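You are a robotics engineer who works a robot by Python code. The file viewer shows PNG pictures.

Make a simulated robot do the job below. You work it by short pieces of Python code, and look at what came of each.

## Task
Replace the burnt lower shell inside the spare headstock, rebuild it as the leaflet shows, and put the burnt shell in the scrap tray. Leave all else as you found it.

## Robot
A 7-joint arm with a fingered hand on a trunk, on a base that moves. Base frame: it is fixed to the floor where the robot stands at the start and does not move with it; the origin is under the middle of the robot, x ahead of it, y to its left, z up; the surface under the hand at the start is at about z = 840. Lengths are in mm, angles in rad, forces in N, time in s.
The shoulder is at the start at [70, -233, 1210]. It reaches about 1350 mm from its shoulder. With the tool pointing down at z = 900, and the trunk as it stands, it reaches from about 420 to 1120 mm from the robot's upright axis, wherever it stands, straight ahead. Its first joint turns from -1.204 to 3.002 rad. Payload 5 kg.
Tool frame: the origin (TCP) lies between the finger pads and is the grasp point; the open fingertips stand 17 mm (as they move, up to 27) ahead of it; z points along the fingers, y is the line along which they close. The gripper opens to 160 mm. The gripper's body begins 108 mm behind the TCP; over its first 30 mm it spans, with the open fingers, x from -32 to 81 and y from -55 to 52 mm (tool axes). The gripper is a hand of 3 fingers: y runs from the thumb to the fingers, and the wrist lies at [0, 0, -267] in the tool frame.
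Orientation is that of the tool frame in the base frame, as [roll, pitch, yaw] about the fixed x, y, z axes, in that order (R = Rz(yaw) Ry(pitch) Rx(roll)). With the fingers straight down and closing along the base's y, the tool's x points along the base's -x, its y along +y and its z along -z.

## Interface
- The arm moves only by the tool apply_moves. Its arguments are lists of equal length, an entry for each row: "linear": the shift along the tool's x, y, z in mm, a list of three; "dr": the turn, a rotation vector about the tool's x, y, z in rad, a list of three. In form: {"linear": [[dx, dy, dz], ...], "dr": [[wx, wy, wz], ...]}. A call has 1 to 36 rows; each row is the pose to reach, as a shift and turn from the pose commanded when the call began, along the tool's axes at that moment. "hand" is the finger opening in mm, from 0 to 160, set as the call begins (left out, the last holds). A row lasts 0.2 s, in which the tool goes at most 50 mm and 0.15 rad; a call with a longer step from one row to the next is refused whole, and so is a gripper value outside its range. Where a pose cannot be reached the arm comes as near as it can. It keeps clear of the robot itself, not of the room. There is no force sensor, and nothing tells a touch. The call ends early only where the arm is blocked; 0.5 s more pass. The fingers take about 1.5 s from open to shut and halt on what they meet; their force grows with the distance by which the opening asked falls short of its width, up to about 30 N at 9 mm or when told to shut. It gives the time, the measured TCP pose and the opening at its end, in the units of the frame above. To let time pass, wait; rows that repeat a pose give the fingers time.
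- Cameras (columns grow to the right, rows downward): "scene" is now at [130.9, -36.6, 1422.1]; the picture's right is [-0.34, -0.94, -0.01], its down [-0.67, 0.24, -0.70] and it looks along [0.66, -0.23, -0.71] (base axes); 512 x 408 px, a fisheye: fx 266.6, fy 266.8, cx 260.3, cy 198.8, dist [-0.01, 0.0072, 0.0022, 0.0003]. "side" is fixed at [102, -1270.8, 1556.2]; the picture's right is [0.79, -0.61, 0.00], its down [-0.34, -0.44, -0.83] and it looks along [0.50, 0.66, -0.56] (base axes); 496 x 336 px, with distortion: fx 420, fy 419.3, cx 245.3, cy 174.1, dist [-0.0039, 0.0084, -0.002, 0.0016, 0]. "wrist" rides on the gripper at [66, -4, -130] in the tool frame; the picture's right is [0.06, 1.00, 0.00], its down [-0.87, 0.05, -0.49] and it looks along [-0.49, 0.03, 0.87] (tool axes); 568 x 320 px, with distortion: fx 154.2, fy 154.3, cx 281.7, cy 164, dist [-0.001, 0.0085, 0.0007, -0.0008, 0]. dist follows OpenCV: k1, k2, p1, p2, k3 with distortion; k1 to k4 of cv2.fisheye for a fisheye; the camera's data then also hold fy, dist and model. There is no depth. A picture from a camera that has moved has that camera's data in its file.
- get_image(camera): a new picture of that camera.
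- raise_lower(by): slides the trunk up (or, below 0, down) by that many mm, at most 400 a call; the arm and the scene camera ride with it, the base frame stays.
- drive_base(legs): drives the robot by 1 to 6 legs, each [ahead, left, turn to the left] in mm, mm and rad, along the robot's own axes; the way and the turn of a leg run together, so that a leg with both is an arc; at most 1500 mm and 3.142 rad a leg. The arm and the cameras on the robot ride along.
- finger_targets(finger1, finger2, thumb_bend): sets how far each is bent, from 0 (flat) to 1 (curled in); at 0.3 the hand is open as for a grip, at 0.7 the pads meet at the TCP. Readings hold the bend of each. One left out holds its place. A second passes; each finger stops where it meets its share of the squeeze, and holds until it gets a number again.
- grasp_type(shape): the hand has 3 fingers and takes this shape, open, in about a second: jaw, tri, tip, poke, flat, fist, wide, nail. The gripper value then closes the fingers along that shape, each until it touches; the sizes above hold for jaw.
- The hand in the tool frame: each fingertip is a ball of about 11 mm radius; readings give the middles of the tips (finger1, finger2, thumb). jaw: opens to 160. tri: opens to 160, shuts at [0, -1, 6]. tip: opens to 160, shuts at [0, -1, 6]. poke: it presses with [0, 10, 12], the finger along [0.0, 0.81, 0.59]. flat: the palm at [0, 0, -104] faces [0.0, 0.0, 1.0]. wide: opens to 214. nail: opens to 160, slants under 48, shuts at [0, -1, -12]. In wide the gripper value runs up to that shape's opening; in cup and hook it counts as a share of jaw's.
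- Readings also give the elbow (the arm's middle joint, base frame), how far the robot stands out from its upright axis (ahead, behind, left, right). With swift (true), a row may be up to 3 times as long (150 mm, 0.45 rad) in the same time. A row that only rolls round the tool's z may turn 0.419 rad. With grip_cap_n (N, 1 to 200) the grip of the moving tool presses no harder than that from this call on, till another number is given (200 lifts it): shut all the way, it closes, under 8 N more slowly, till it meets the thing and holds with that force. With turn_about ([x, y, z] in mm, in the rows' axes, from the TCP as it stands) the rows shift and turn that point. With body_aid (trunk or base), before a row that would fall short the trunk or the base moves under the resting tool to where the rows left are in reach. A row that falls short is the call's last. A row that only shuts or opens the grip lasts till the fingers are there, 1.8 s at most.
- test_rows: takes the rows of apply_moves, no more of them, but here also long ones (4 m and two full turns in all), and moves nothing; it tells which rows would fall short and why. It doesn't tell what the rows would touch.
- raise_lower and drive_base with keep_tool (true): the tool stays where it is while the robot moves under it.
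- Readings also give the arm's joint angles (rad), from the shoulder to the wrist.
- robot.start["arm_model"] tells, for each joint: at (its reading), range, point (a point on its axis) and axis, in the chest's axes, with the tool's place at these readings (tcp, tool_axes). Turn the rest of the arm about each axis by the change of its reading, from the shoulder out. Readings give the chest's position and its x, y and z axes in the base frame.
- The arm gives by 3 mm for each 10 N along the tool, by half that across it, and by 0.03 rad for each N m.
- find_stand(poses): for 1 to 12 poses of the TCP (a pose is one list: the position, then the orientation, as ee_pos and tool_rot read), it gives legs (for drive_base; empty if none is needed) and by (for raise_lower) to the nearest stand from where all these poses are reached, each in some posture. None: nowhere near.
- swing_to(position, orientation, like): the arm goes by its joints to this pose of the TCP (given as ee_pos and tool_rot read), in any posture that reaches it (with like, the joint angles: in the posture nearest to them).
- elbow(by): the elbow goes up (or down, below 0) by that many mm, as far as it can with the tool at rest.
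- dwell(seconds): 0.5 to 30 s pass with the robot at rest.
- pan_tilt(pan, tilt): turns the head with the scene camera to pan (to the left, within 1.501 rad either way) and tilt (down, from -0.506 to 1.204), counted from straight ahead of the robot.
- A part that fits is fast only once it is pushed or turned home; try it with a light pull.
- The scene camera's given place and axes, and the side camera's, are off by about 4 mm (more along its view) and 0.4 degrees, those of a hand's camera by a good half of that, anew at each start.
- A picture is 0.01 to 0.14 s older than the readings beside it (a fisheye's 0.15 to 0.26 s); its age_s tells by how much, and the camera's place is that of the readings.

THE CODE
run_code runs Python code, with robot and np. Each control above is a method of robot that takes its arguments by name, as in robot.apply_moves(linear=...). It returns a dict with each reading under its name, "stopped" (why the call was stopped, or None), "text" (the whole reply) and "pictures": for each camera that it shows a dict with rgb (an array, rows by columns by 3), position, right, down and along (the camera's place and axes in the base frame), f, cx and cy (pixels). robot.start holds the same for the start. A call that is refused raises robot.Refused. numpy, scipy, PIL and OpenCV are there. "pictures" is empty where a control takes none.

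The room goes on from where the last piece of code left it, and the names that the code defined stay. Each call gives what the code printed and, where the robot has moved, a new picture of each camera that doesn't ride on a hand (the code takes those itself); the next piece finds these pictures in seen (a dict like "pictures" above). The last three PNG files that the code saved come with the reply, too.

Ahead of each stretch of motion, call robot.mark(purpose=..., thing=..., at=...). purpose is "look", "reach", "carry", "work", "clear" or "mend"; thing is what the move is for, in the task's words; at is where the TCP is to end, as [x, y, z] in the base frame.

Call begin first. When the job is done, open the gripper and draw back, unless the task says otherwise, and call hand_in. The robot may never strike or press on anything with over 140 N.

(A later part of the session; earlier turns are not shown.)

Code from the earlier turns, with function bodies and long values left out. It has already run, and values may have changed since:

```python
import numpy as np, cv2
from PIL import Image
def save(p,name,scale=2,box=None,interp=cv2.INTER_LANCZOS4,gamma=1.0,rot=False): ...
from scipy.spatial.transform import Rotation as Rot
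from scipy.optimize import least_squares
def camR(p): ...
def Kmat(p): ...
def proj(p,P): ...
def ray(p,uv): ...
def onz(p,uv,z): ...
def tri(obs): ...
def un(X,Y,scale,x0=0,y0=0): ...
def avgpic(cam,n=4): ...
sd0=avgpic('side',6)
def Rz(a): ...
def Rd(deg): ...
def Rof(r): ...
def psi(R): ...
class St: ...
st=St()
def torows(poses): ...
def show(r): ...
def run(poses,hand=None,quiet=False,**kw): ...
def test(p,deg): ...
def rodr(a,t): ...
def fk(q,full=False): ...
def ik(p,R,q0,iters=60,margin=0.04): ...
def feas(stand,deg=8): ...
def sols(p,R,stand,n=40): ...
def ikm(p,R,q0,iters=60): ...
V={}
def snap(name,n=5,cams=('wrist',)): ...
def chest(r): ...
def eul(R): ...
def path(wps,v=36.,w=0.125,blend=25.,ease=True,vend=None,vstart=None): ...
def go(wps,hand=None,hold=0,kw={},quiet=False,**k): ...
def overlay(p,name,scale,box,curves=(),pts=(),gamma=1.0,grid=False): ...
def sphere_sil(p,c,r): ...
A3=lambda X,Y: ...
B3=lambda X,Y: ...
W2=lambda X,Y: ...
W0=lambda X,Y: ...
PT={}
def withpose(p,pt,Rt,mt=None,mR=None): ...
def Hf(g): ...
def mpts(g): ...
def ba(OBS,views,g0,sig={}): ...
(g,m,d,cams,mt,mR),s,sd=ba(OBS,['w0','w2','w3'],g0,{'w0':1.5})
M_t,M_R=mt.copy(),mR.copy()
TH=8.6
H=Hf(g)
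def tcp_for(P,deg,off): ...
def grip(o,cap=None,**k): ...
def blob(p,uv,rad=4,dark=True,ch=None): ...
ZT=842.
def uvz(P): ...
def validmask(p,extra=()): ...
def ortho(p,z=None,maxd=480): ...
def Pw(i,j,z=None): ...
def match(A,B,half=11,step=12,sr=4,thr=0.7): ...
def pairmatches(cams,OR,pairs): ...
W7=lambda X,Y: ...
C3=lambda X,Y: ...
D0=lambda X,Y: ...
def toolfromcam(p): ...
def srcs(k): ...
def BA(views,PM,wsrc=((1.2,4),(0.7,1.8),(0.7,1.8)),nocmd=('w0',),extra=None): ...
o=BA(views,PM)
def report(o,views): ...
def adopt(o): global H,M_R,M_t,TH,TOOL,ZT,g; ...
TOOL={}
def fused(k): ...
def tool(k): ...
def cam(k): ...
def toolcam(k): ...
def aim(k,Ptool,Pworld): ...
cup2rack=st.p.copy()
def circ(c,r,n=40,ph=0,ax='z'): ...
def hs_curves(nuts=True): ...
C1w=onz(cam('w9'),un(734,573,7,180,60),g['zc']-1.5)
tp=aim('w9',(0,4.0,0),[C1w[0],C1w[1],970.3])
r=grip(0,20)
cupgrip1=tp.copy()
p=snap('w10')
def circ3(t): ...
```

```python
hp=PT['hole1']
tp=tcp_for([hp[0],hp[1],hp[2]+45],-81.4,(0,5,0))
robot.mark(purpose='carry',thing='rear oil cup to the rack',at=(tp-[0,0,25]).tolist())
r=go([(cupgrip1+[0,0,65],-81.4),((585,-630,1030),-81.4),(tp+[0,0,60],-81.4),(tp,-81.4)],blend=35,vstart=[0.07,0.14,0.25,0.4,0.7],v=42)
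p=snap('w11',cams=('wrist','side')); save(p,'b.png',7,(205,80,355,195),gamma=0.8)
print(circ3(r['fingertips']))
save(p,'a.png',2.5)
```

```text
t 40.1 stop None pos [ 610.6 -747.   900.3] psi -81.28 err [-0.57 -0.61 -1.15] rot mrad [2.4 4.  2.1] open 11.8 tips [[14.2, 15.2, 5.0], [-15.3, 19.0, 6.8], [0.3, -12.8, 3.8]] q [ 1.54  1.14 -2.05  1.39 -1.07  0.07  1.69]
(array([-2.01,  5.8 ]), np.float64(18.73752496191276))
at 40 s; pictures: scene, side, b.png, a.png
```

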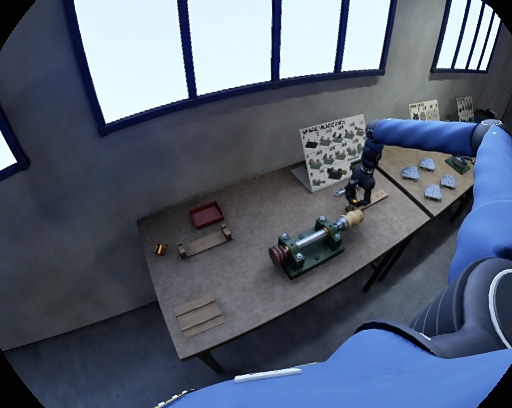

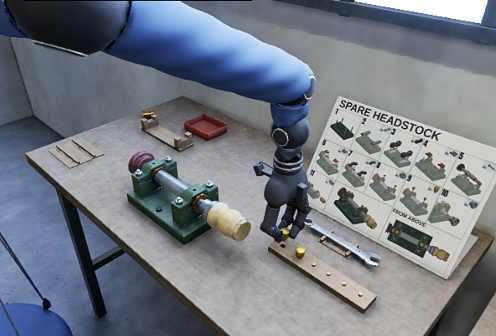

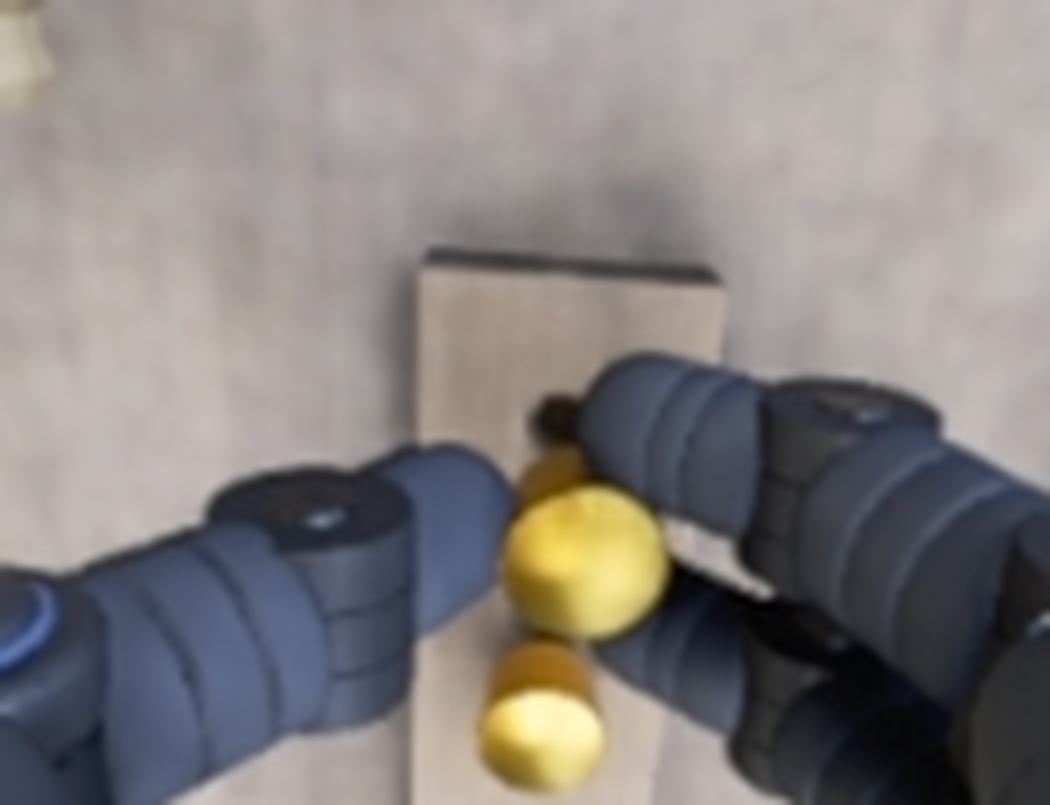

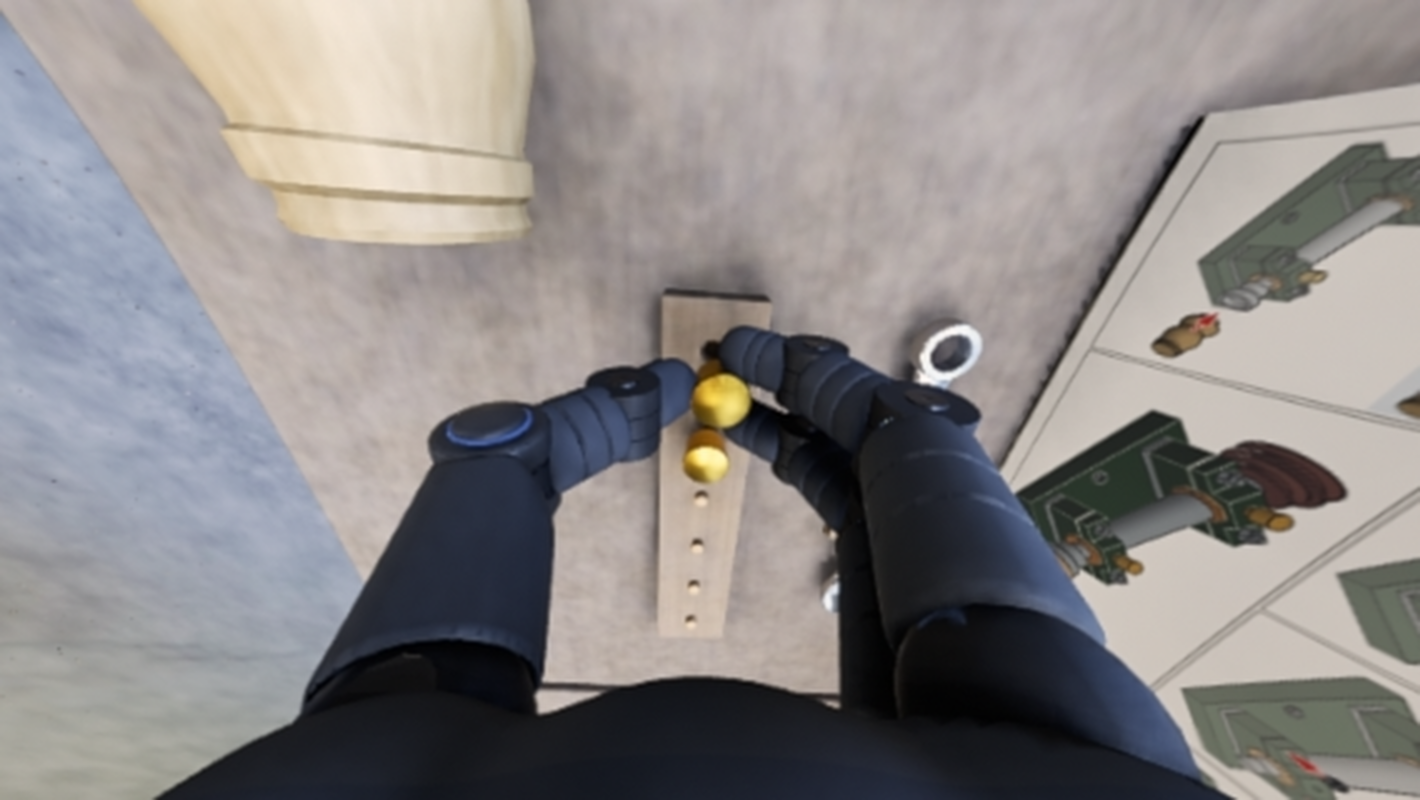

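```python
BOX=[(-76,76,-126,126,840,870),(-64,64,-104,104,868,953),(-40,40,-268,170,880,960),(52,108,-540,-278,840,858),(70,90,-365,-295,855,880),(170,215,-520,-275,840,860),(258,420,-620,-195,840,850),(258,300,-620,-195,840,900),(300,360,-620,-195,900,1100),(195,270,250,480,840,895),(295,410,210,360,840,875),(235,315,480,560,840,870),(-110,25,390,560,840,856)]
REF={k:ortho(cam(k)) for k in ['w0','w2','w3','w6','w7']}
def register(k,add=False,extra=(),pts=(),verbose=True,usecmd=True):
    TOOL.pop(k,None)
    c0=cam(k); 
    global BOX
    B0=BOX; BOX=list(B0)+list(extra); O=ortho(c0); BOX=B0
    Pw_=[];uv=[]
    for n,Rf in REF.items():
        if n==k: continue
        mm=match(Rf,O,thr=0.75)
        if len(mm):
            Pw_+=[Pw(i,j) for i,j in mm[:,:2]]; uv+=list(proj(c0,np.array([Pw(i,j) for i,j in mm[:,2:4]])))
    Pw_=np.array(Pw_).reshape(-1,3);uv=np.array(uv).reshape(-1,2); n=len(Pw_)
    sg=0.35*max(1,np.sqrt(n/40))
    p0,R0_=fused(k); S=srcs(k)
    def un_(x): return p0+x[:3],Rot.from_rotvec(x[3:]/1000).as_matrix()@R0_
    def f(x):
        pt,Rt=un_(x); c=withpose(V[k],pt,Rt); r=[]
        if n: r.append(((proj(c,Pw_)-uv)/sg).ravel())
        for P,u_ in pts: r.append((proj(c,P)[0]-u_)/0.25)
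        for i,((ps,Rs),(sp,sr)) in enumerate(zip(S,((1.0,4),(0.7,1.5),(0.6,1.3)))):
            if i==0 and not usecmd: continue
            r+=[(pt-ps)/sp,Rot.from_matrix(Rt@Rs.T).as_rotvec()*1000/sr]
        return np.concatenate(r)
    s=least_squares(f,np.zeros(6),loss='soft_l1',f_scale=1.0); TOOL[k]=un_(s.x)
    if verbose: print(k,'matches',n,'corr',s.x,'res px',(np.std(s.fun[:2*n])*sg if n else 0).__round__(2),'actual-cmd',TOOL[k][0]-V[k]['cmd'][0],(Rot.from_matrix(TOOL[k][1]@V[k]['cmd'][1].T).as_rotvec()*1000).round(1))
    if add:
        BOX=list(B0)+list(extra); REF[k]=ortho(cam(k)); BOX=B0
    return TOOL[k]
register('w9',add=True); register('w10'); register('w11',add=True)
print(uvz(onz(cam('w9'),un(734,573,7,180,60),g['zc'])),uvz(onz(cam('w10'),un(586,563,7,205,80),g['zc'])),onz(toolcam('w11'),un(586,563,7,205,80),-2.5))
print('hole seen',onz(cam('w11'),un(556,421,7,205,80),856.5),PT['hole1'])
tp=aim('w11',(-1.6,6.4,20),PT['hole1']+[0,0,0.4]); print(tp)
r=go([(tp+[0,0,15],-81.4),(tp,-81.4)],v=9,blend=5)
p=snap('w12',cams=('wrist','side')); save(p,'b.png',7,(205,80,355,195),gamma=0.8)
```

```text
w9 matches 63 corr [-0.32 -1.07 -0.01 -0.28  0.44 -1.79] res px 0.2 actual-cmd [ 0.36 -0.9   0.11] [ 0.4  4.3 -0.9]
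w10 matches 235 corr [-1.42  0.02 -0.15  0.21  1.59 -2.25] res px 0.2 actual-cmd [-1.77 -0.64  0.01] [ 0.9  3.4 -1. ]
w11 matches 146 corr [-0.16 -0.3  -1.6   0.45  0.01 -0.4 ] res px 0.22 actual-cmd [ 0.08 -0.99 -2.47] [2.1 3.2 0.5]
[  0.57  85.94 972.82] [  2.09  84.29 972.82] [-1.73  7.52 -2.5 ]
hole seen [ 614.58 -745.44  856.5 ] [ 616.11 -745.64  856.45]
[ 609.53 -744.07  879.34]
t 41.9 stop None pos [ 609.  -744.8  877.8] psi -81.28 err [-0.53 -0.73 -1.54] rot mrad [0.4 3.7 2.1] open 11.7 tips [[15.4, 14.9, 6.9], [-15.3, 19.0, 6.8], [0.3, -12.8, 3.8]] q [ 1.5   1.13 -2.04  1.37 -1.04  0.07  1.69]
at 42 s; pictures: scene, side, b.png
```

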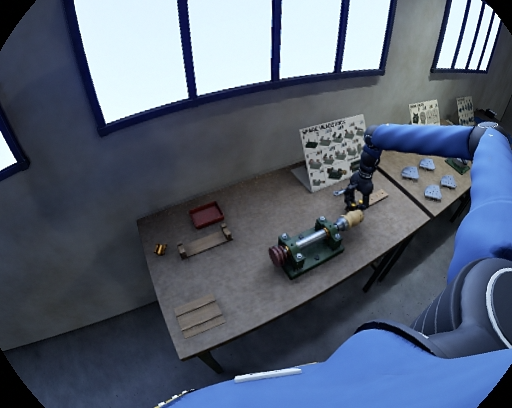

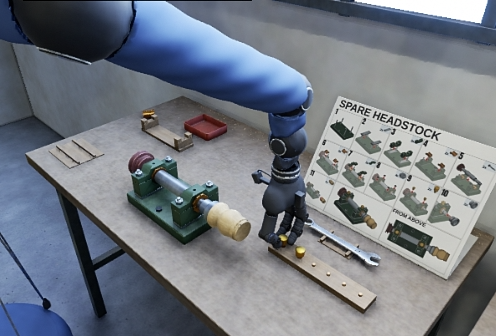

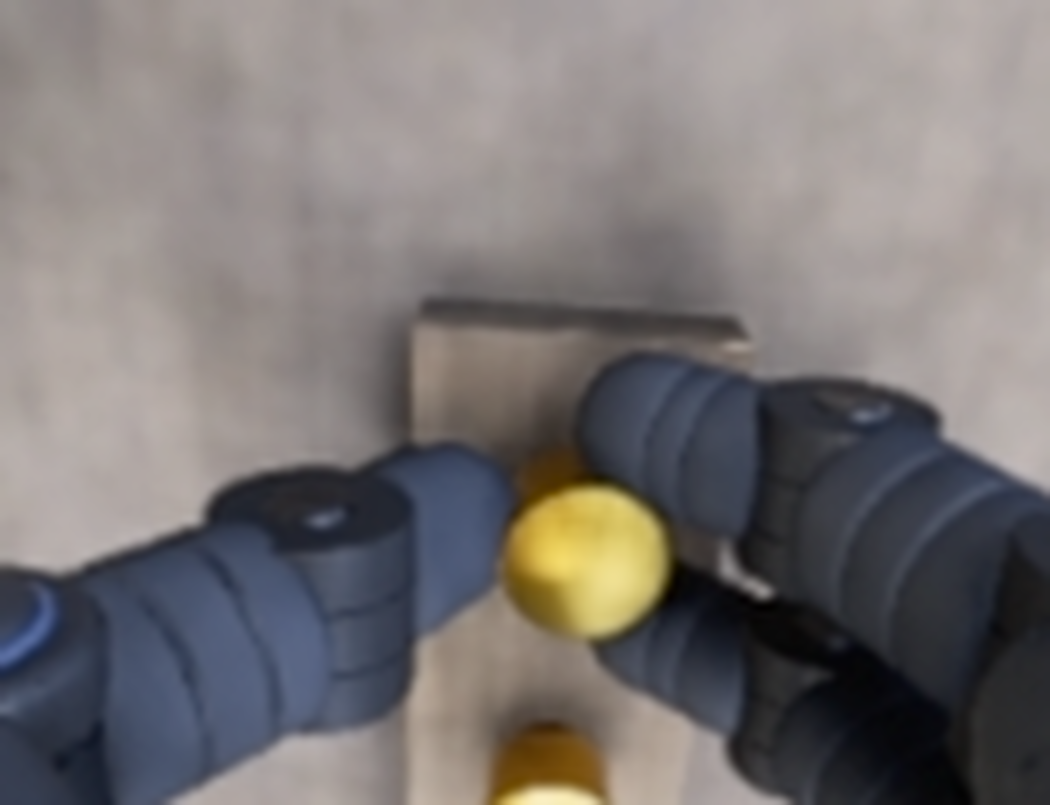

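```python
cup1rack=st.p.copy()
register('w12')
W0c=lambda X,Y:D0(X,Y)
def T2(obs): 
    P,e=tri([(cam(n),uv) for n,uv in obs]); return P,uvz(P),e
print('rib1 near top end',T2([D0(975,590),W7(787,667)]))
print('rib1 far top end',T2([D0(993,752),W7(1080,678)]))
print('plate corner near +v',T2([D0(1003,566),W7(778,595)]))
print('ring',uvz(PT['ring']))
for nm,c,z in [('rib2 near',D0(683,608),849),('rib2 far',D0(718,770),849),('jaw',D0(490,725),855),('jawtip',D0(408,690),855),('shaftA',D0(1100,676),854),('shaftB',D0(620,700),854),('shaft7a',W7(1050,410),854),('shaft7b',W7(908,770),854)]:
    print(nm,uvz(onz(cam(c[0]),c[1],z)))
print('leaflet', T2([('w11',un(1207,113,2.5)),('w0',un(829,478,2.5))]))
print('leaflet top corners',tri([(cam('w1'),un(837,598,2.5)),(sd0,un(1016,287,3))]),uvz(tri([(cam('w1'),un(837,598,2.5)),(sd0,un(1016,287,3))])[0]))
save(V['w7_side'],'a.png',14,(295,210,390,275),gamma=1.1)
save(V['w9_side'],'b.png',14,(295,210,390,275),gamma=1.1)
```

```text
w12 matches 178 corr [ 0.01  0.08 -0.55  1.41 -0.95 -0.52] res px 0.26 actual-cmd [-0.26 -0.63 -1.92] [1.1 2.6 0.3]
rib1 near top end (array([ 706.58, -781.52,  854.18]), array([ 163.96, -354.37,  854.18]), [[-0.0, 0.0], [-0.0, -0.0]])
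rib1 far top end (array([ 757.58, -774.29,  849.67]), array([ 215.47, -354.74,  849.67]), [[0.0, -0.2], [0.4, 0.1]])
plate corner near +v (array([ 708.98, -774.45,  836.97]), array([ 167.38, -347.74,  836.97]), [[0.1, -0.1], [0.2, 0.2]])
ring [ 192.36 -296.99  856.  ]
rib2 near [ 165.98 -427.35  849.  ]
rib2 far [ 216.11 -427.27  849.  ]
jaw [ 192.64 -480.76  855.  ]
jawtip [ 180.31 -498.66  855.  ]
shaftA [ 191.7  -325.62  854.  ]
shaftB [ 188.57 -446.72  854.  ]
shaft7a [ 191.53 -313.38  854.  ]
shaft7b [ 189.38 -371.06  854.  ]
leaflet (array([ 789.07, -614.58,  833.73]), array([ 270.17, -201.42,  833.73]), [[2.7, -1.2], [-0.3, -0.4]])
leaflet top corners (array([ 925.31, -596.64, 1108.65]), [[-0.0, 0.2], [-0.2, 0.2]]) [ 407.56 -203.77 1108.65]
at 42 s; pictures: a.png, b.png
```

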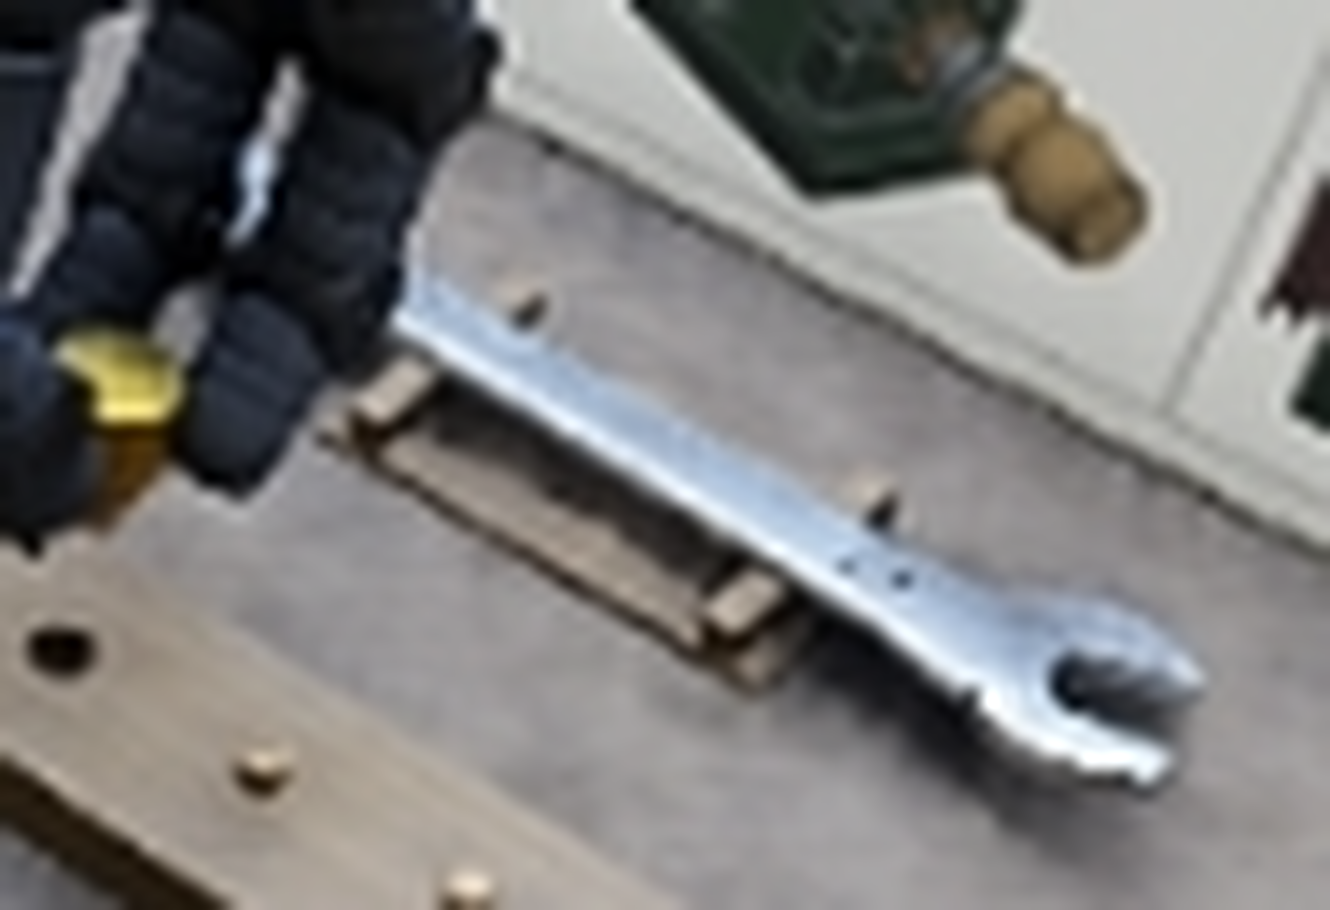

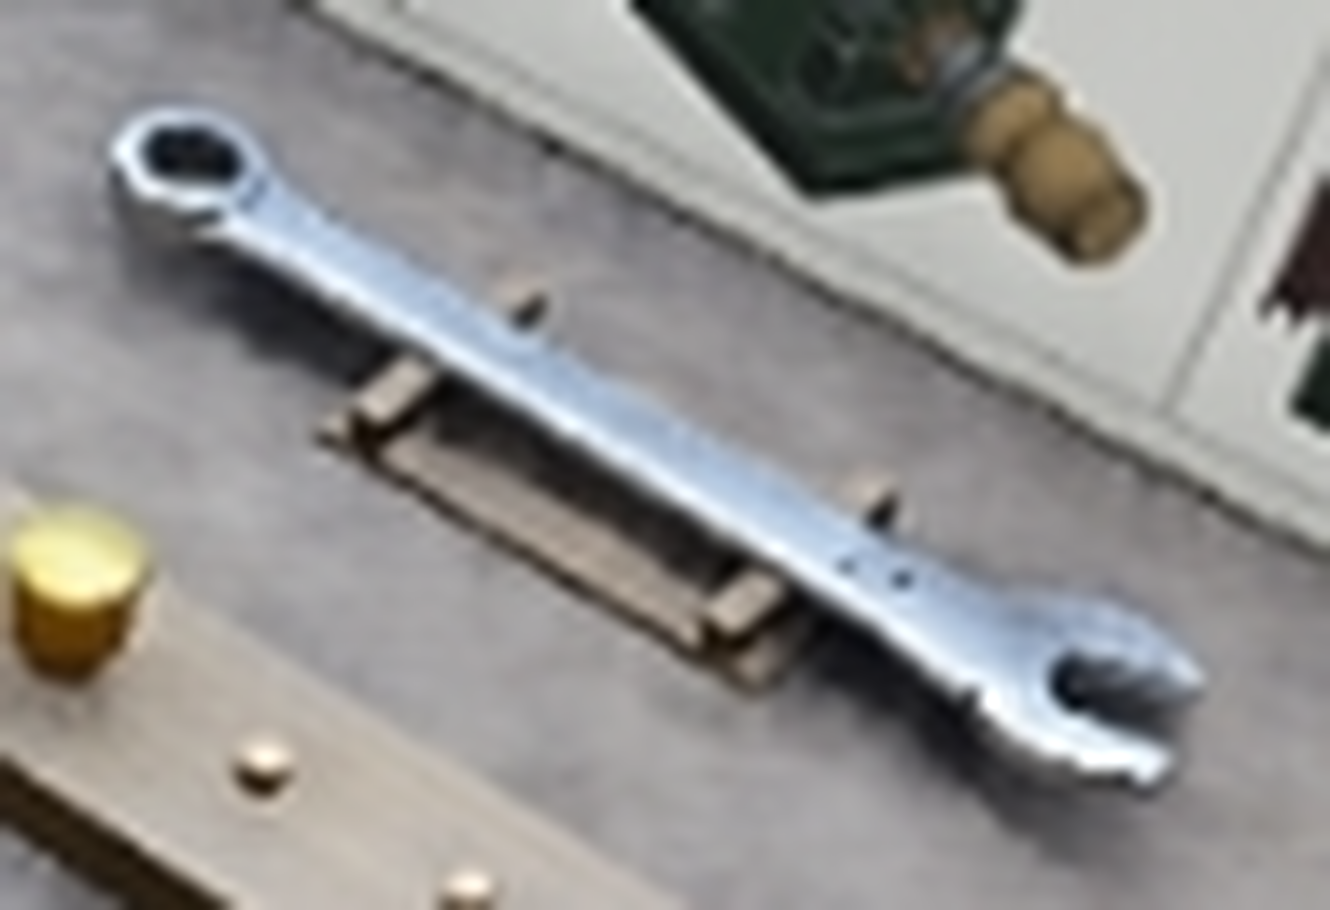

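```python
robot.mark(purpose='clear',thing='rear oil cup',at=(st.p+[0,0,40]).tolist())
r=grip(40,quiet=True)
SPs=-83.0
tp=H(189.5,-387,859)
robot.mark(purpose='reach',thing='spanner',at=tp.tolist())
r=go([(cup1rack+[0,0,52],-81.4),(tp+[0,0,68],SPs),(tp+[0,0,32],SPs)],blend=22,v=32)
p=snap('w13',cams=('wrist','side')); save(p,'a.png',2.5); register('w13',add=True)
save(p,'b.png',5,(205,0,365,275),gamma=1.2)
```

```text
t 46.1 stop None pos [ 735.4 -811.7  893.4] psi -82.83 err [-1.25 -1.68  2.4 ] rot mrad [ 0.2 -1.6  3. ] open 39.3 tips [[14.9, 29.6, 5.9], [-14.7, 31.2, 6.5], [-0.1, -31.5, 4.6]] q [ 1.45  0.88 -2.05  0.82 -1.07  0.31  1.49]
w13 matches 206 corr [ 1.64  0.21 -0.53  1.25 -0.73  0.76] res px 0.32 actual-cmd [ 0.83 -0.61  0.54] [ 1.9 -1.9  3.7]
at 46 s; pictures: scene, side, a.png, b.png
```

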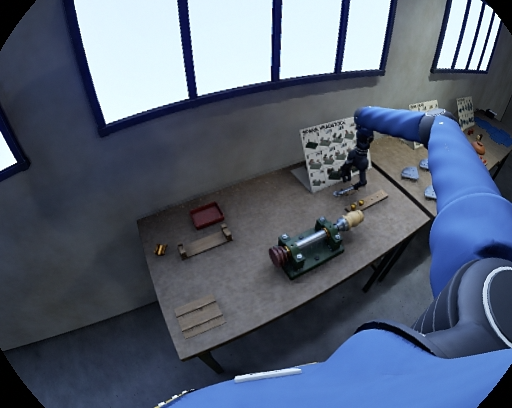

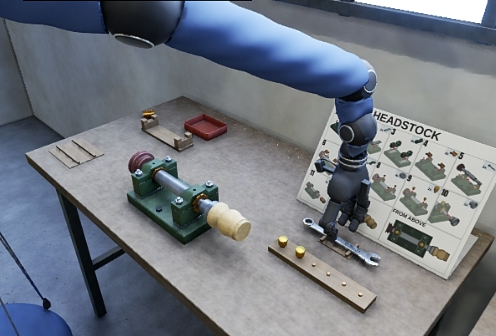

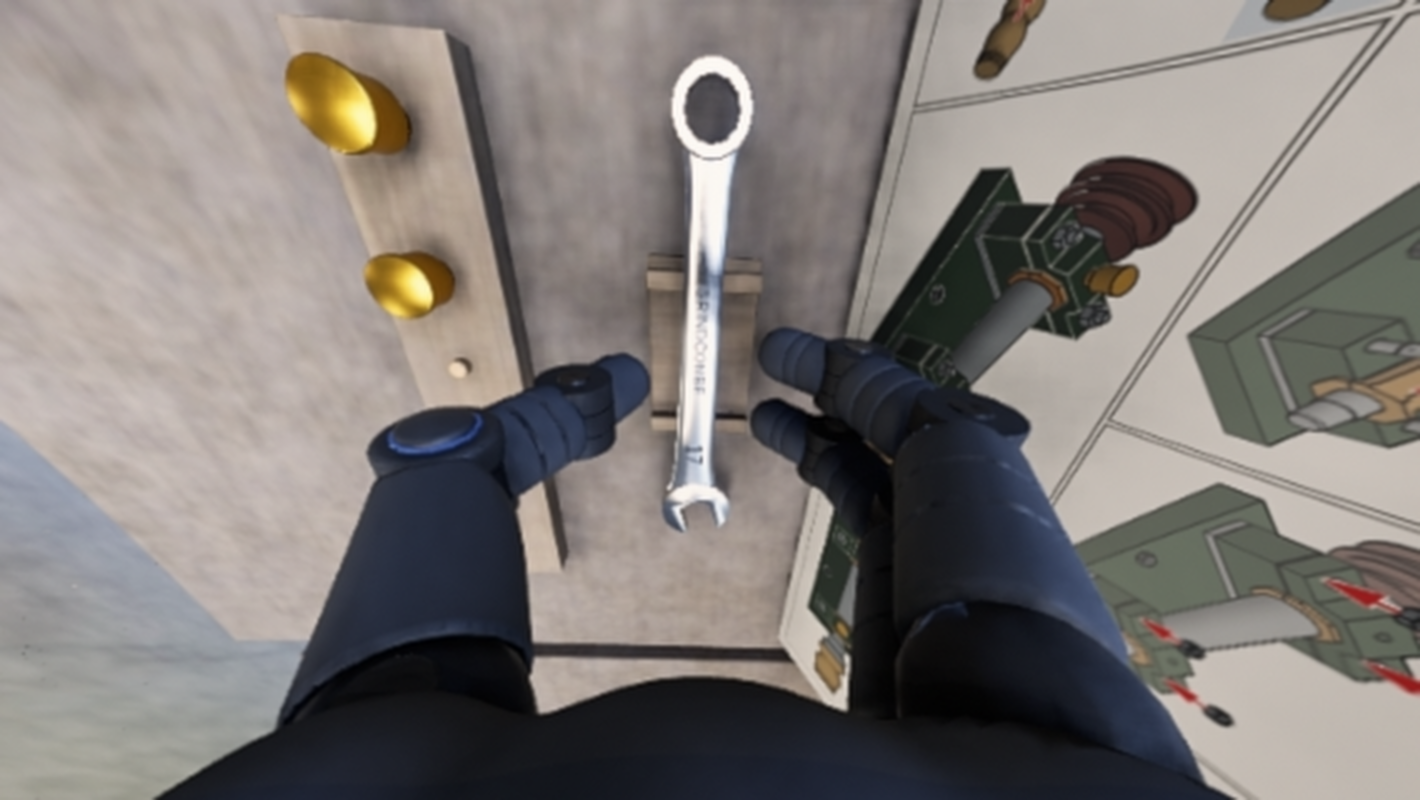

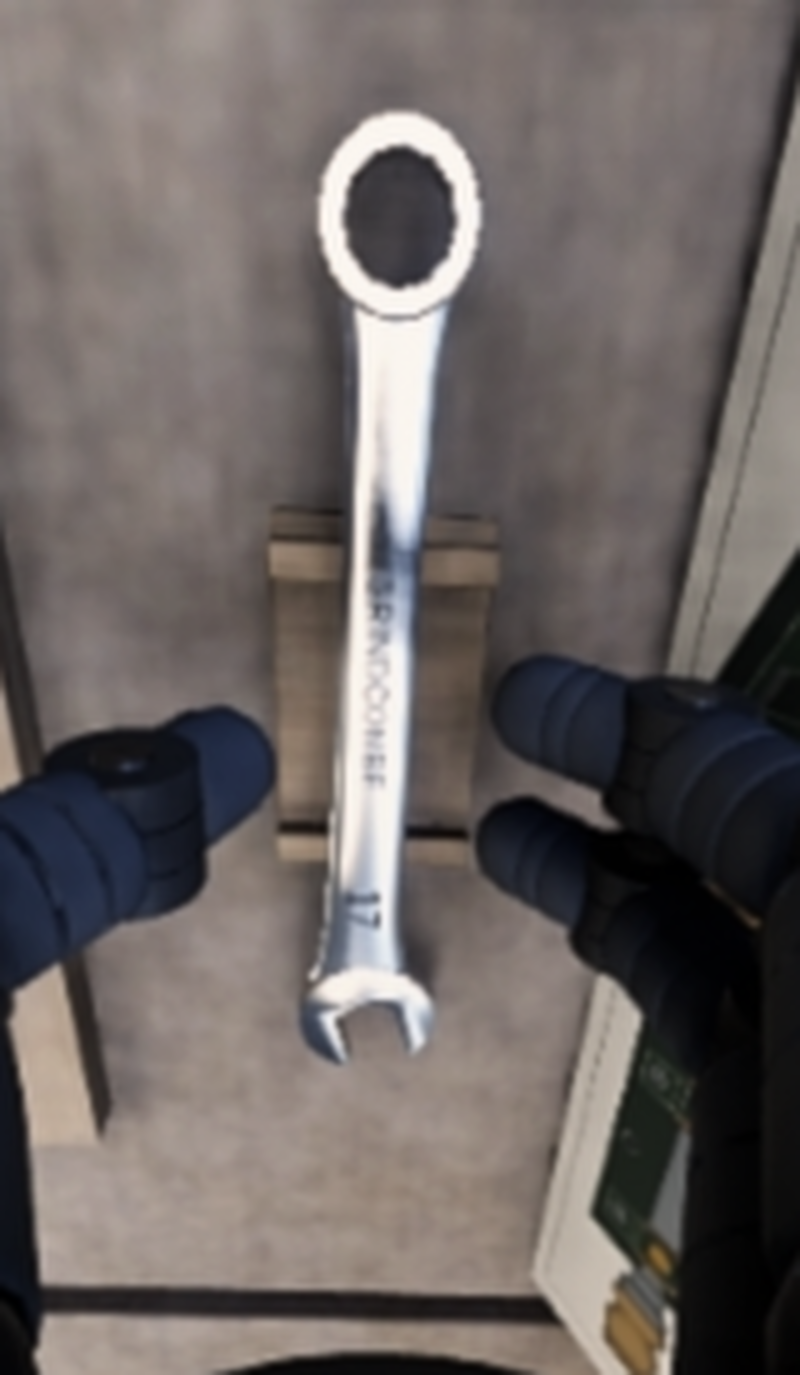

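```python
def rect(p,c,ex,ey,half,res=0.1,gamma=1.0):
    """top-down picture of the plane through c; columns along ex, rows along -ey"""
    hx,hy=(half,half) if np.isscalar(half) else half
    a=np.arange(-hx,hx+1e-9,res); b=np.arange(hy,-hy-1e-9,-res); A,B=np.meshgrid(a,b)
    P=np.asarray(c)+A.reshape(-1,1)*np.asarray(ex)+B.reshape(-1,1)*np.asarray(ey)
    uv=proj(p,P); im=cv2.remap(p['rgb'],uv[:,0].reshape(A.shape).astype(np.float32),uv[:,1].reshape(A.shape).astype(np.float32),cv2.INTER_LANCZOS4)
    return (255*(im/255.)**gamma).astype(np.uint8)
def samp(p,P,gray=None):
    uv=proj(p,P); im=p['rgb'].astype(np.float32).mean(2) if gray is None else gray
    from scipy.ndimage import map_coordinates
    return map_coordinates(im,[uv[:,1],uv[:,0]],order=3,mode='nearest')
def edge_ring(p,c,ex,ey,r0,r1,sign,angs,gray=None):
    rs=np.arange(r0,r1,0.05); out=[]
    for a in angs:
        d=np.cos(a)*np.asarray(ex)+np.sin(a)*np.asarray(ey); I=samp(p,c+rs[:,None]*d,gray)
        gr=np.gradient(I)*sign; k=gr.argmax(); wv=np.clip(gr-0.5*gr[k],0,None)*(np.abs(rs-rs[k])<1.5); out.append(((wv*rs).sum()/wv.sum(),gr[k]/0.05))
    return np.array(out)
def fitcirc(p,c,ex,ey,r0,r1,sign,angs,it=3,gray=None):
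    c=np.array(c,float)
    for i in range(it):
        e=edge_ring(p,c,ex,ey,r0,r1,sign,angs,gray); A=np.c_[np.ones(len(angs)),np.cos(angs),np.sin(angs)]
        x=least_squares(lambda x:A@x-e[:,0],[e[:,0].mean(),0,0],loss='soft_l1',f_scale=0.2).x
        c=c+x[1]*np.asarray(ex)+x[2]*np.asarray(ey)
    return c,x[0],e[:,0]
EU=Rz(np.radians(TH))[:,0]; EV=Rz(np.radians(TH))[:,1]; EZ=np.array([0,0,1.])
angs=np.radians(np.arange(-50,231,5))
for z in (855,857,859):
    print(z,[ (uvz(c).round(2).tolist(),round(rr,2)) for c,rr,_ in [fitcirc(cam(k),[*PT['ring'][:2],z],EU,EV,11.5,16.5,-1,angs) for k in ['w13','w7','w11','w0']]])
E13=lambda X,Y:('w13',un(X,Y,5,205,0))
print('rib1 near top +v',T2([E13(270,543),W7(790,645)]))
print('rib1 far top +v',T2([E13(499,555),W7(1082,655)]))
print('plate near +v',T2([E13(274,508),W7(778,595)]))
print('jaw tip near',T2([E13(343,1064),C3(617,573),D0(408,690)]))
c0=H(191,-391,856)
Image.fromarray(rect(cam('w13'),c0,EV,-EU,(120,35),0.16,1.2)).save('a.png')
Image.fromarray(rect(cam('w13'),[*PT['ring'][:2],857],EV,-EU,18,0.04,1.0)).save('b.png')
```

```text
855 [([190.13, -296.37, 855.0], np.float64(13.97)), ([192.9, -297.62, 855.0], np.float64(13.78)), ([193.4, -299.41, 855.0], np.float64(13.81)), ([193.27, -297.61, 855.0], np.float64(14.29))]
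857 [([190.12, -296.66, 857.0], np.float64(13.8)), ([191.66, -297.55, 857.0], np.float64(13.64)), ([192.02, -298.73, 857.0], np.float64(13.66)), ([191.9, -297.78, 857.0], np.float64(14.2))]
859 [([190.1, -296.96, 859.0], np.float64(13.64)), ([190.43, -297.49, 859.0], np.float64(13.49)), ([190.64, -298.06, 859.0], np.float64(13.5)), ([190.53, -297.94, 859.0], np.float64(14.13))]
rib1 near top +v (array([ 707.44, -778.69,  850.5 ]), array([ 165.23, -351.71,  850.5 ]), [[-0.0, 0.2], [0.1, -0.1]])
rib1 far top +v (array([ 756.58, -771.53,  847.91]), array([ 214.89, -351.87,  847.91]), [[0.2, -0.6], [-0.2, 0.4]])
plate near +v (array([ 706.47, -773.09,  841.37]), array([ 165.09, -346.02,  841.37]), [[-0.1, 0.3], [0.1, -0.2]])
jaw tip near (array([ 745.54, -923.44,  855.07]), array([ 181.56, -500.49,  855.07]), [[-0.9, -0.5], [0.9, 0.1], [-0.5, 0.4]])
at 46 s; pictures: a.png, b.png
```

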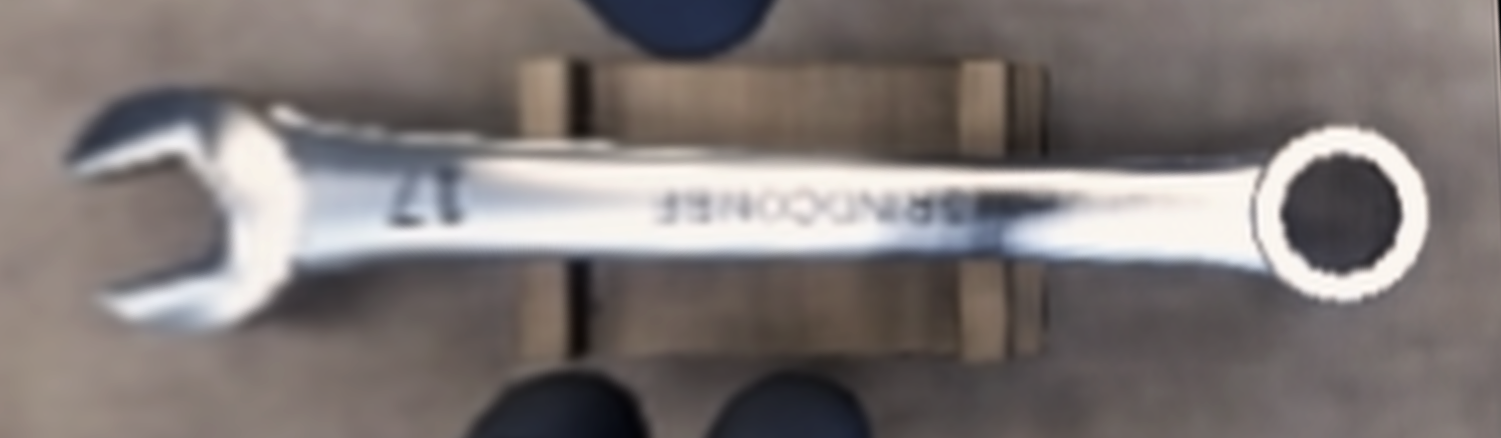

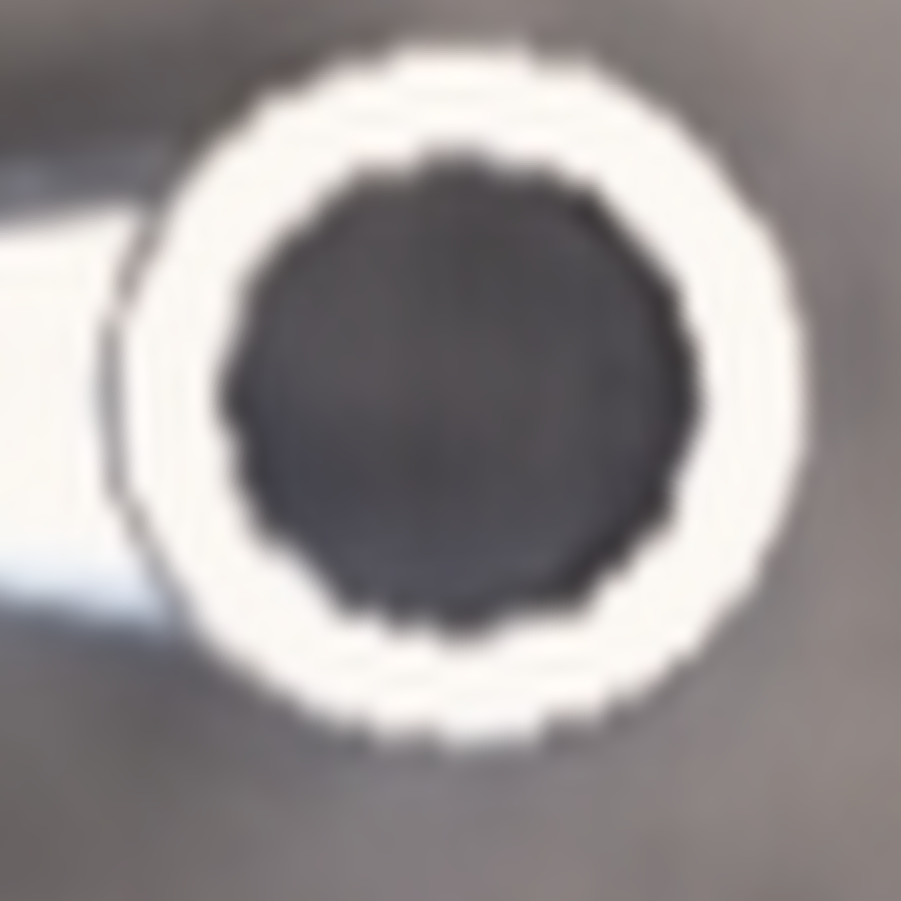

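```python
SPs=-82.9
tp=aim('w13',(0,0,0),H(188.3,-387.5,859.6)); print(tp)
r=go([(tp+[0,0,16],SPs),(tp,SPs)],v=12,blend=5)
snap('w14'); register('w14')
r=grip(0,200)
spgrip=tp.copy()
p=snap('w15',cams=('wrist','side')); register('w15'); save(p,'a.png',5,(205,0,365,275),gamma=1.2)
save(V['w15_side'],'b.png',14,(295,200,390,275),gamma=0.9)
```

```text
[ 734.71 -810.08  859.06]
t 47.7 stop None pos [ 735.6 -808.4  859.3] psi -82.83 err [0.89 1.68 0.24] rot mrad [ 0.3 -2.6  1.3] open 39.5 tips [[14.9, 29.6, 5.9], [-15.1, 30.1, 6.6], [-0.1, -31.5, 4.6]] q [ 1.4   0.85 -2.04  0.78 -1.04  0.32  1.49]
w14 matches 229 corr [-0.38 -0.26  0.16  0.93  0.23  0.01] res px 0.27 actual-cmd [ 0.51  0.5  -0.23] [ 1.4 -2.4  1.3]
t 48.6 stop None pos [ 735.6 -809.3  860.7] psi -82.77 err [0.89 0.78 1.64] rot mrad [-0.  -7.7  2.3] open 22.2 tips [[15.4, 25.6, 7.1], [-14.6, 26.2, 7.0], [-0.1, -23.1, 6.2]] q [ 1.4   0.85 -2.04  0.78 -1.04  0.32  1.49]
w15 matches 237 corr [ 1.28  0.37  0.35  1.15 -0.55  0.76] res px 0.27 actual-cmd [2.23 1.13 1.62] [ 1.2 -6.6  2.2]
at 49 s; pictures: scene, side, a.png, b.png
```

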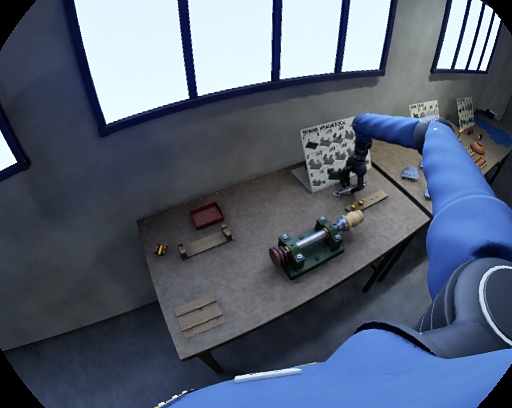

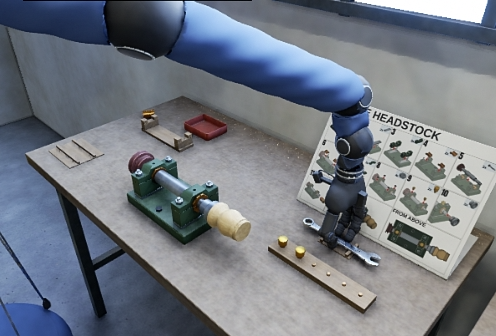

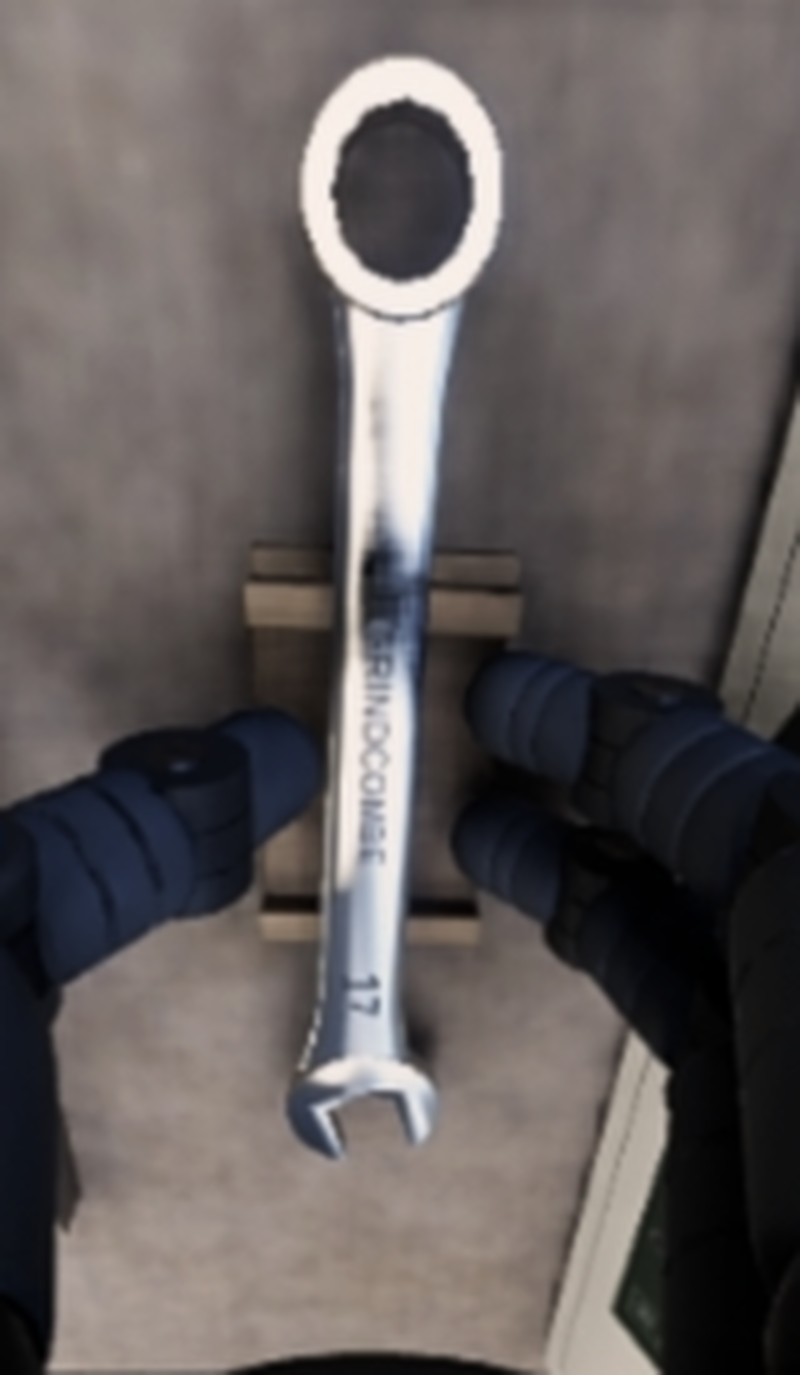

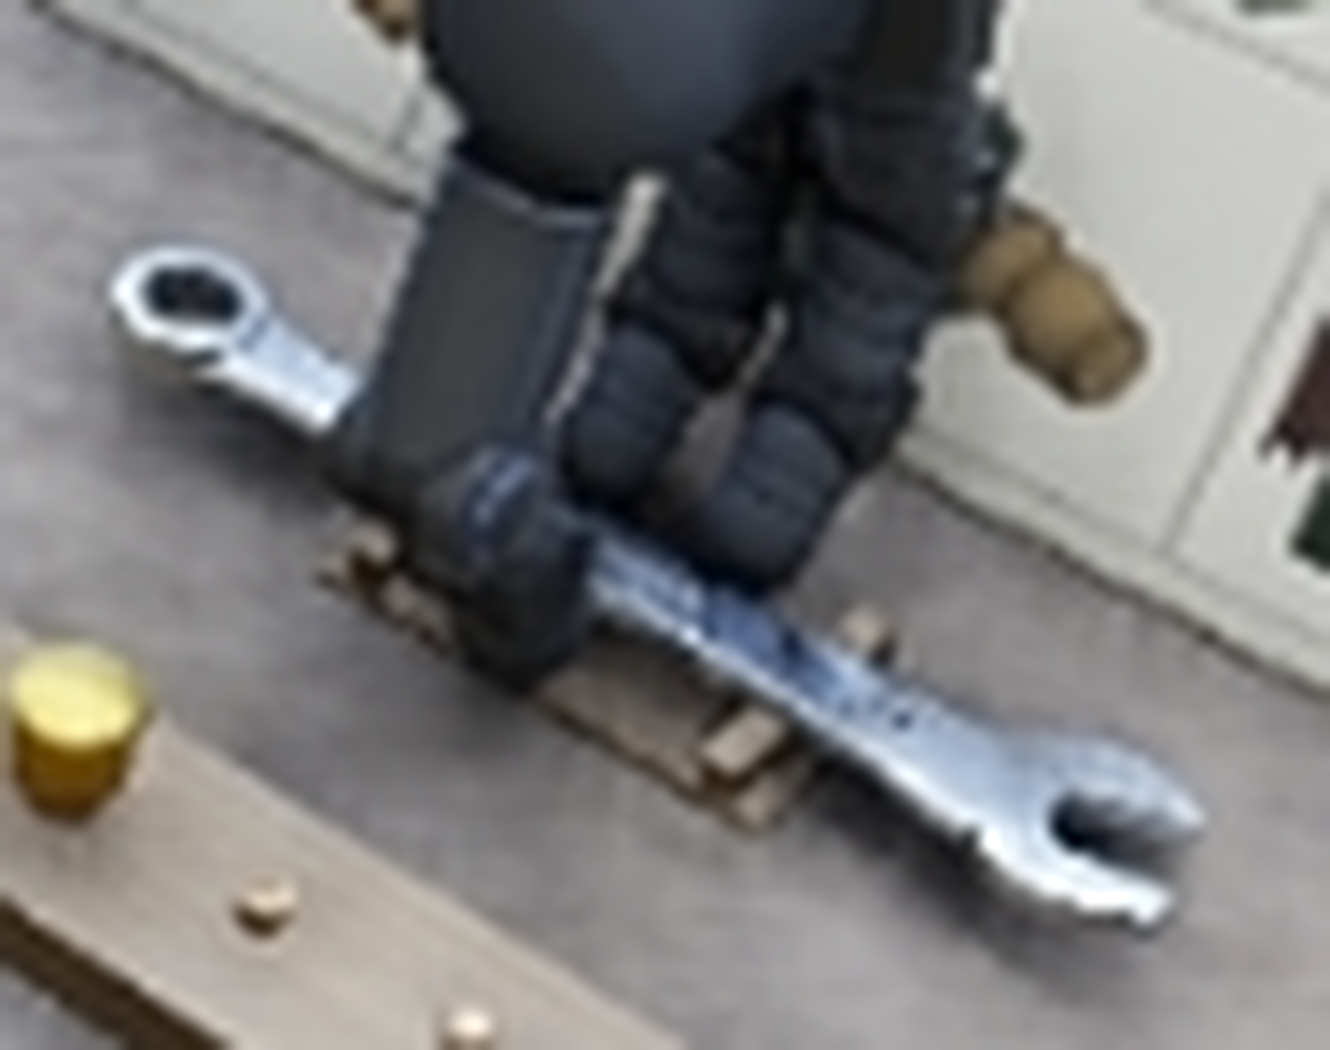

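```python
robot.mark(purpose='mend',thing='grip on the spanner',at=(spgrip+[0,0,2]).tolist())
spgrip=spgrip+[0,0,2.0]
r=run([(spgrip,Rd(SPs))]*4,hand=0)
p=snap('w16',cams=('wrist','side')); register('w16'); save(p,'a.png',5,(205,0,365,275),gamma=1.2)
save(V['w16_side'],'b.png',14,(295,200,390,275),gamma=0.9)
```

```text
t 49.5 stop None pos [ 735.4 -809.3  860.4] psi -82.60 err [ 0.69  0.78 -0.66] rot mrad [-0.9 -8.8  5.3] open 23.5 tips [[15.4, 25.6, 7.1], [-14.6, 26.2, 7.0], [-0.3, -22.3, 4.5]] q [ 1.4   0.86 -2.03  0.79 -1.04  0.31  1.49]
w16 matches 235 corr [ 0.68  0.42  0.11  1.6  -0.6   0.45] res px 0.28 actual-cmd [ 1.52  0.91 -0.88] [ 1.8 -8.2  4.7]
at 50 s; pictures: scene, side, a.png, b.png
```

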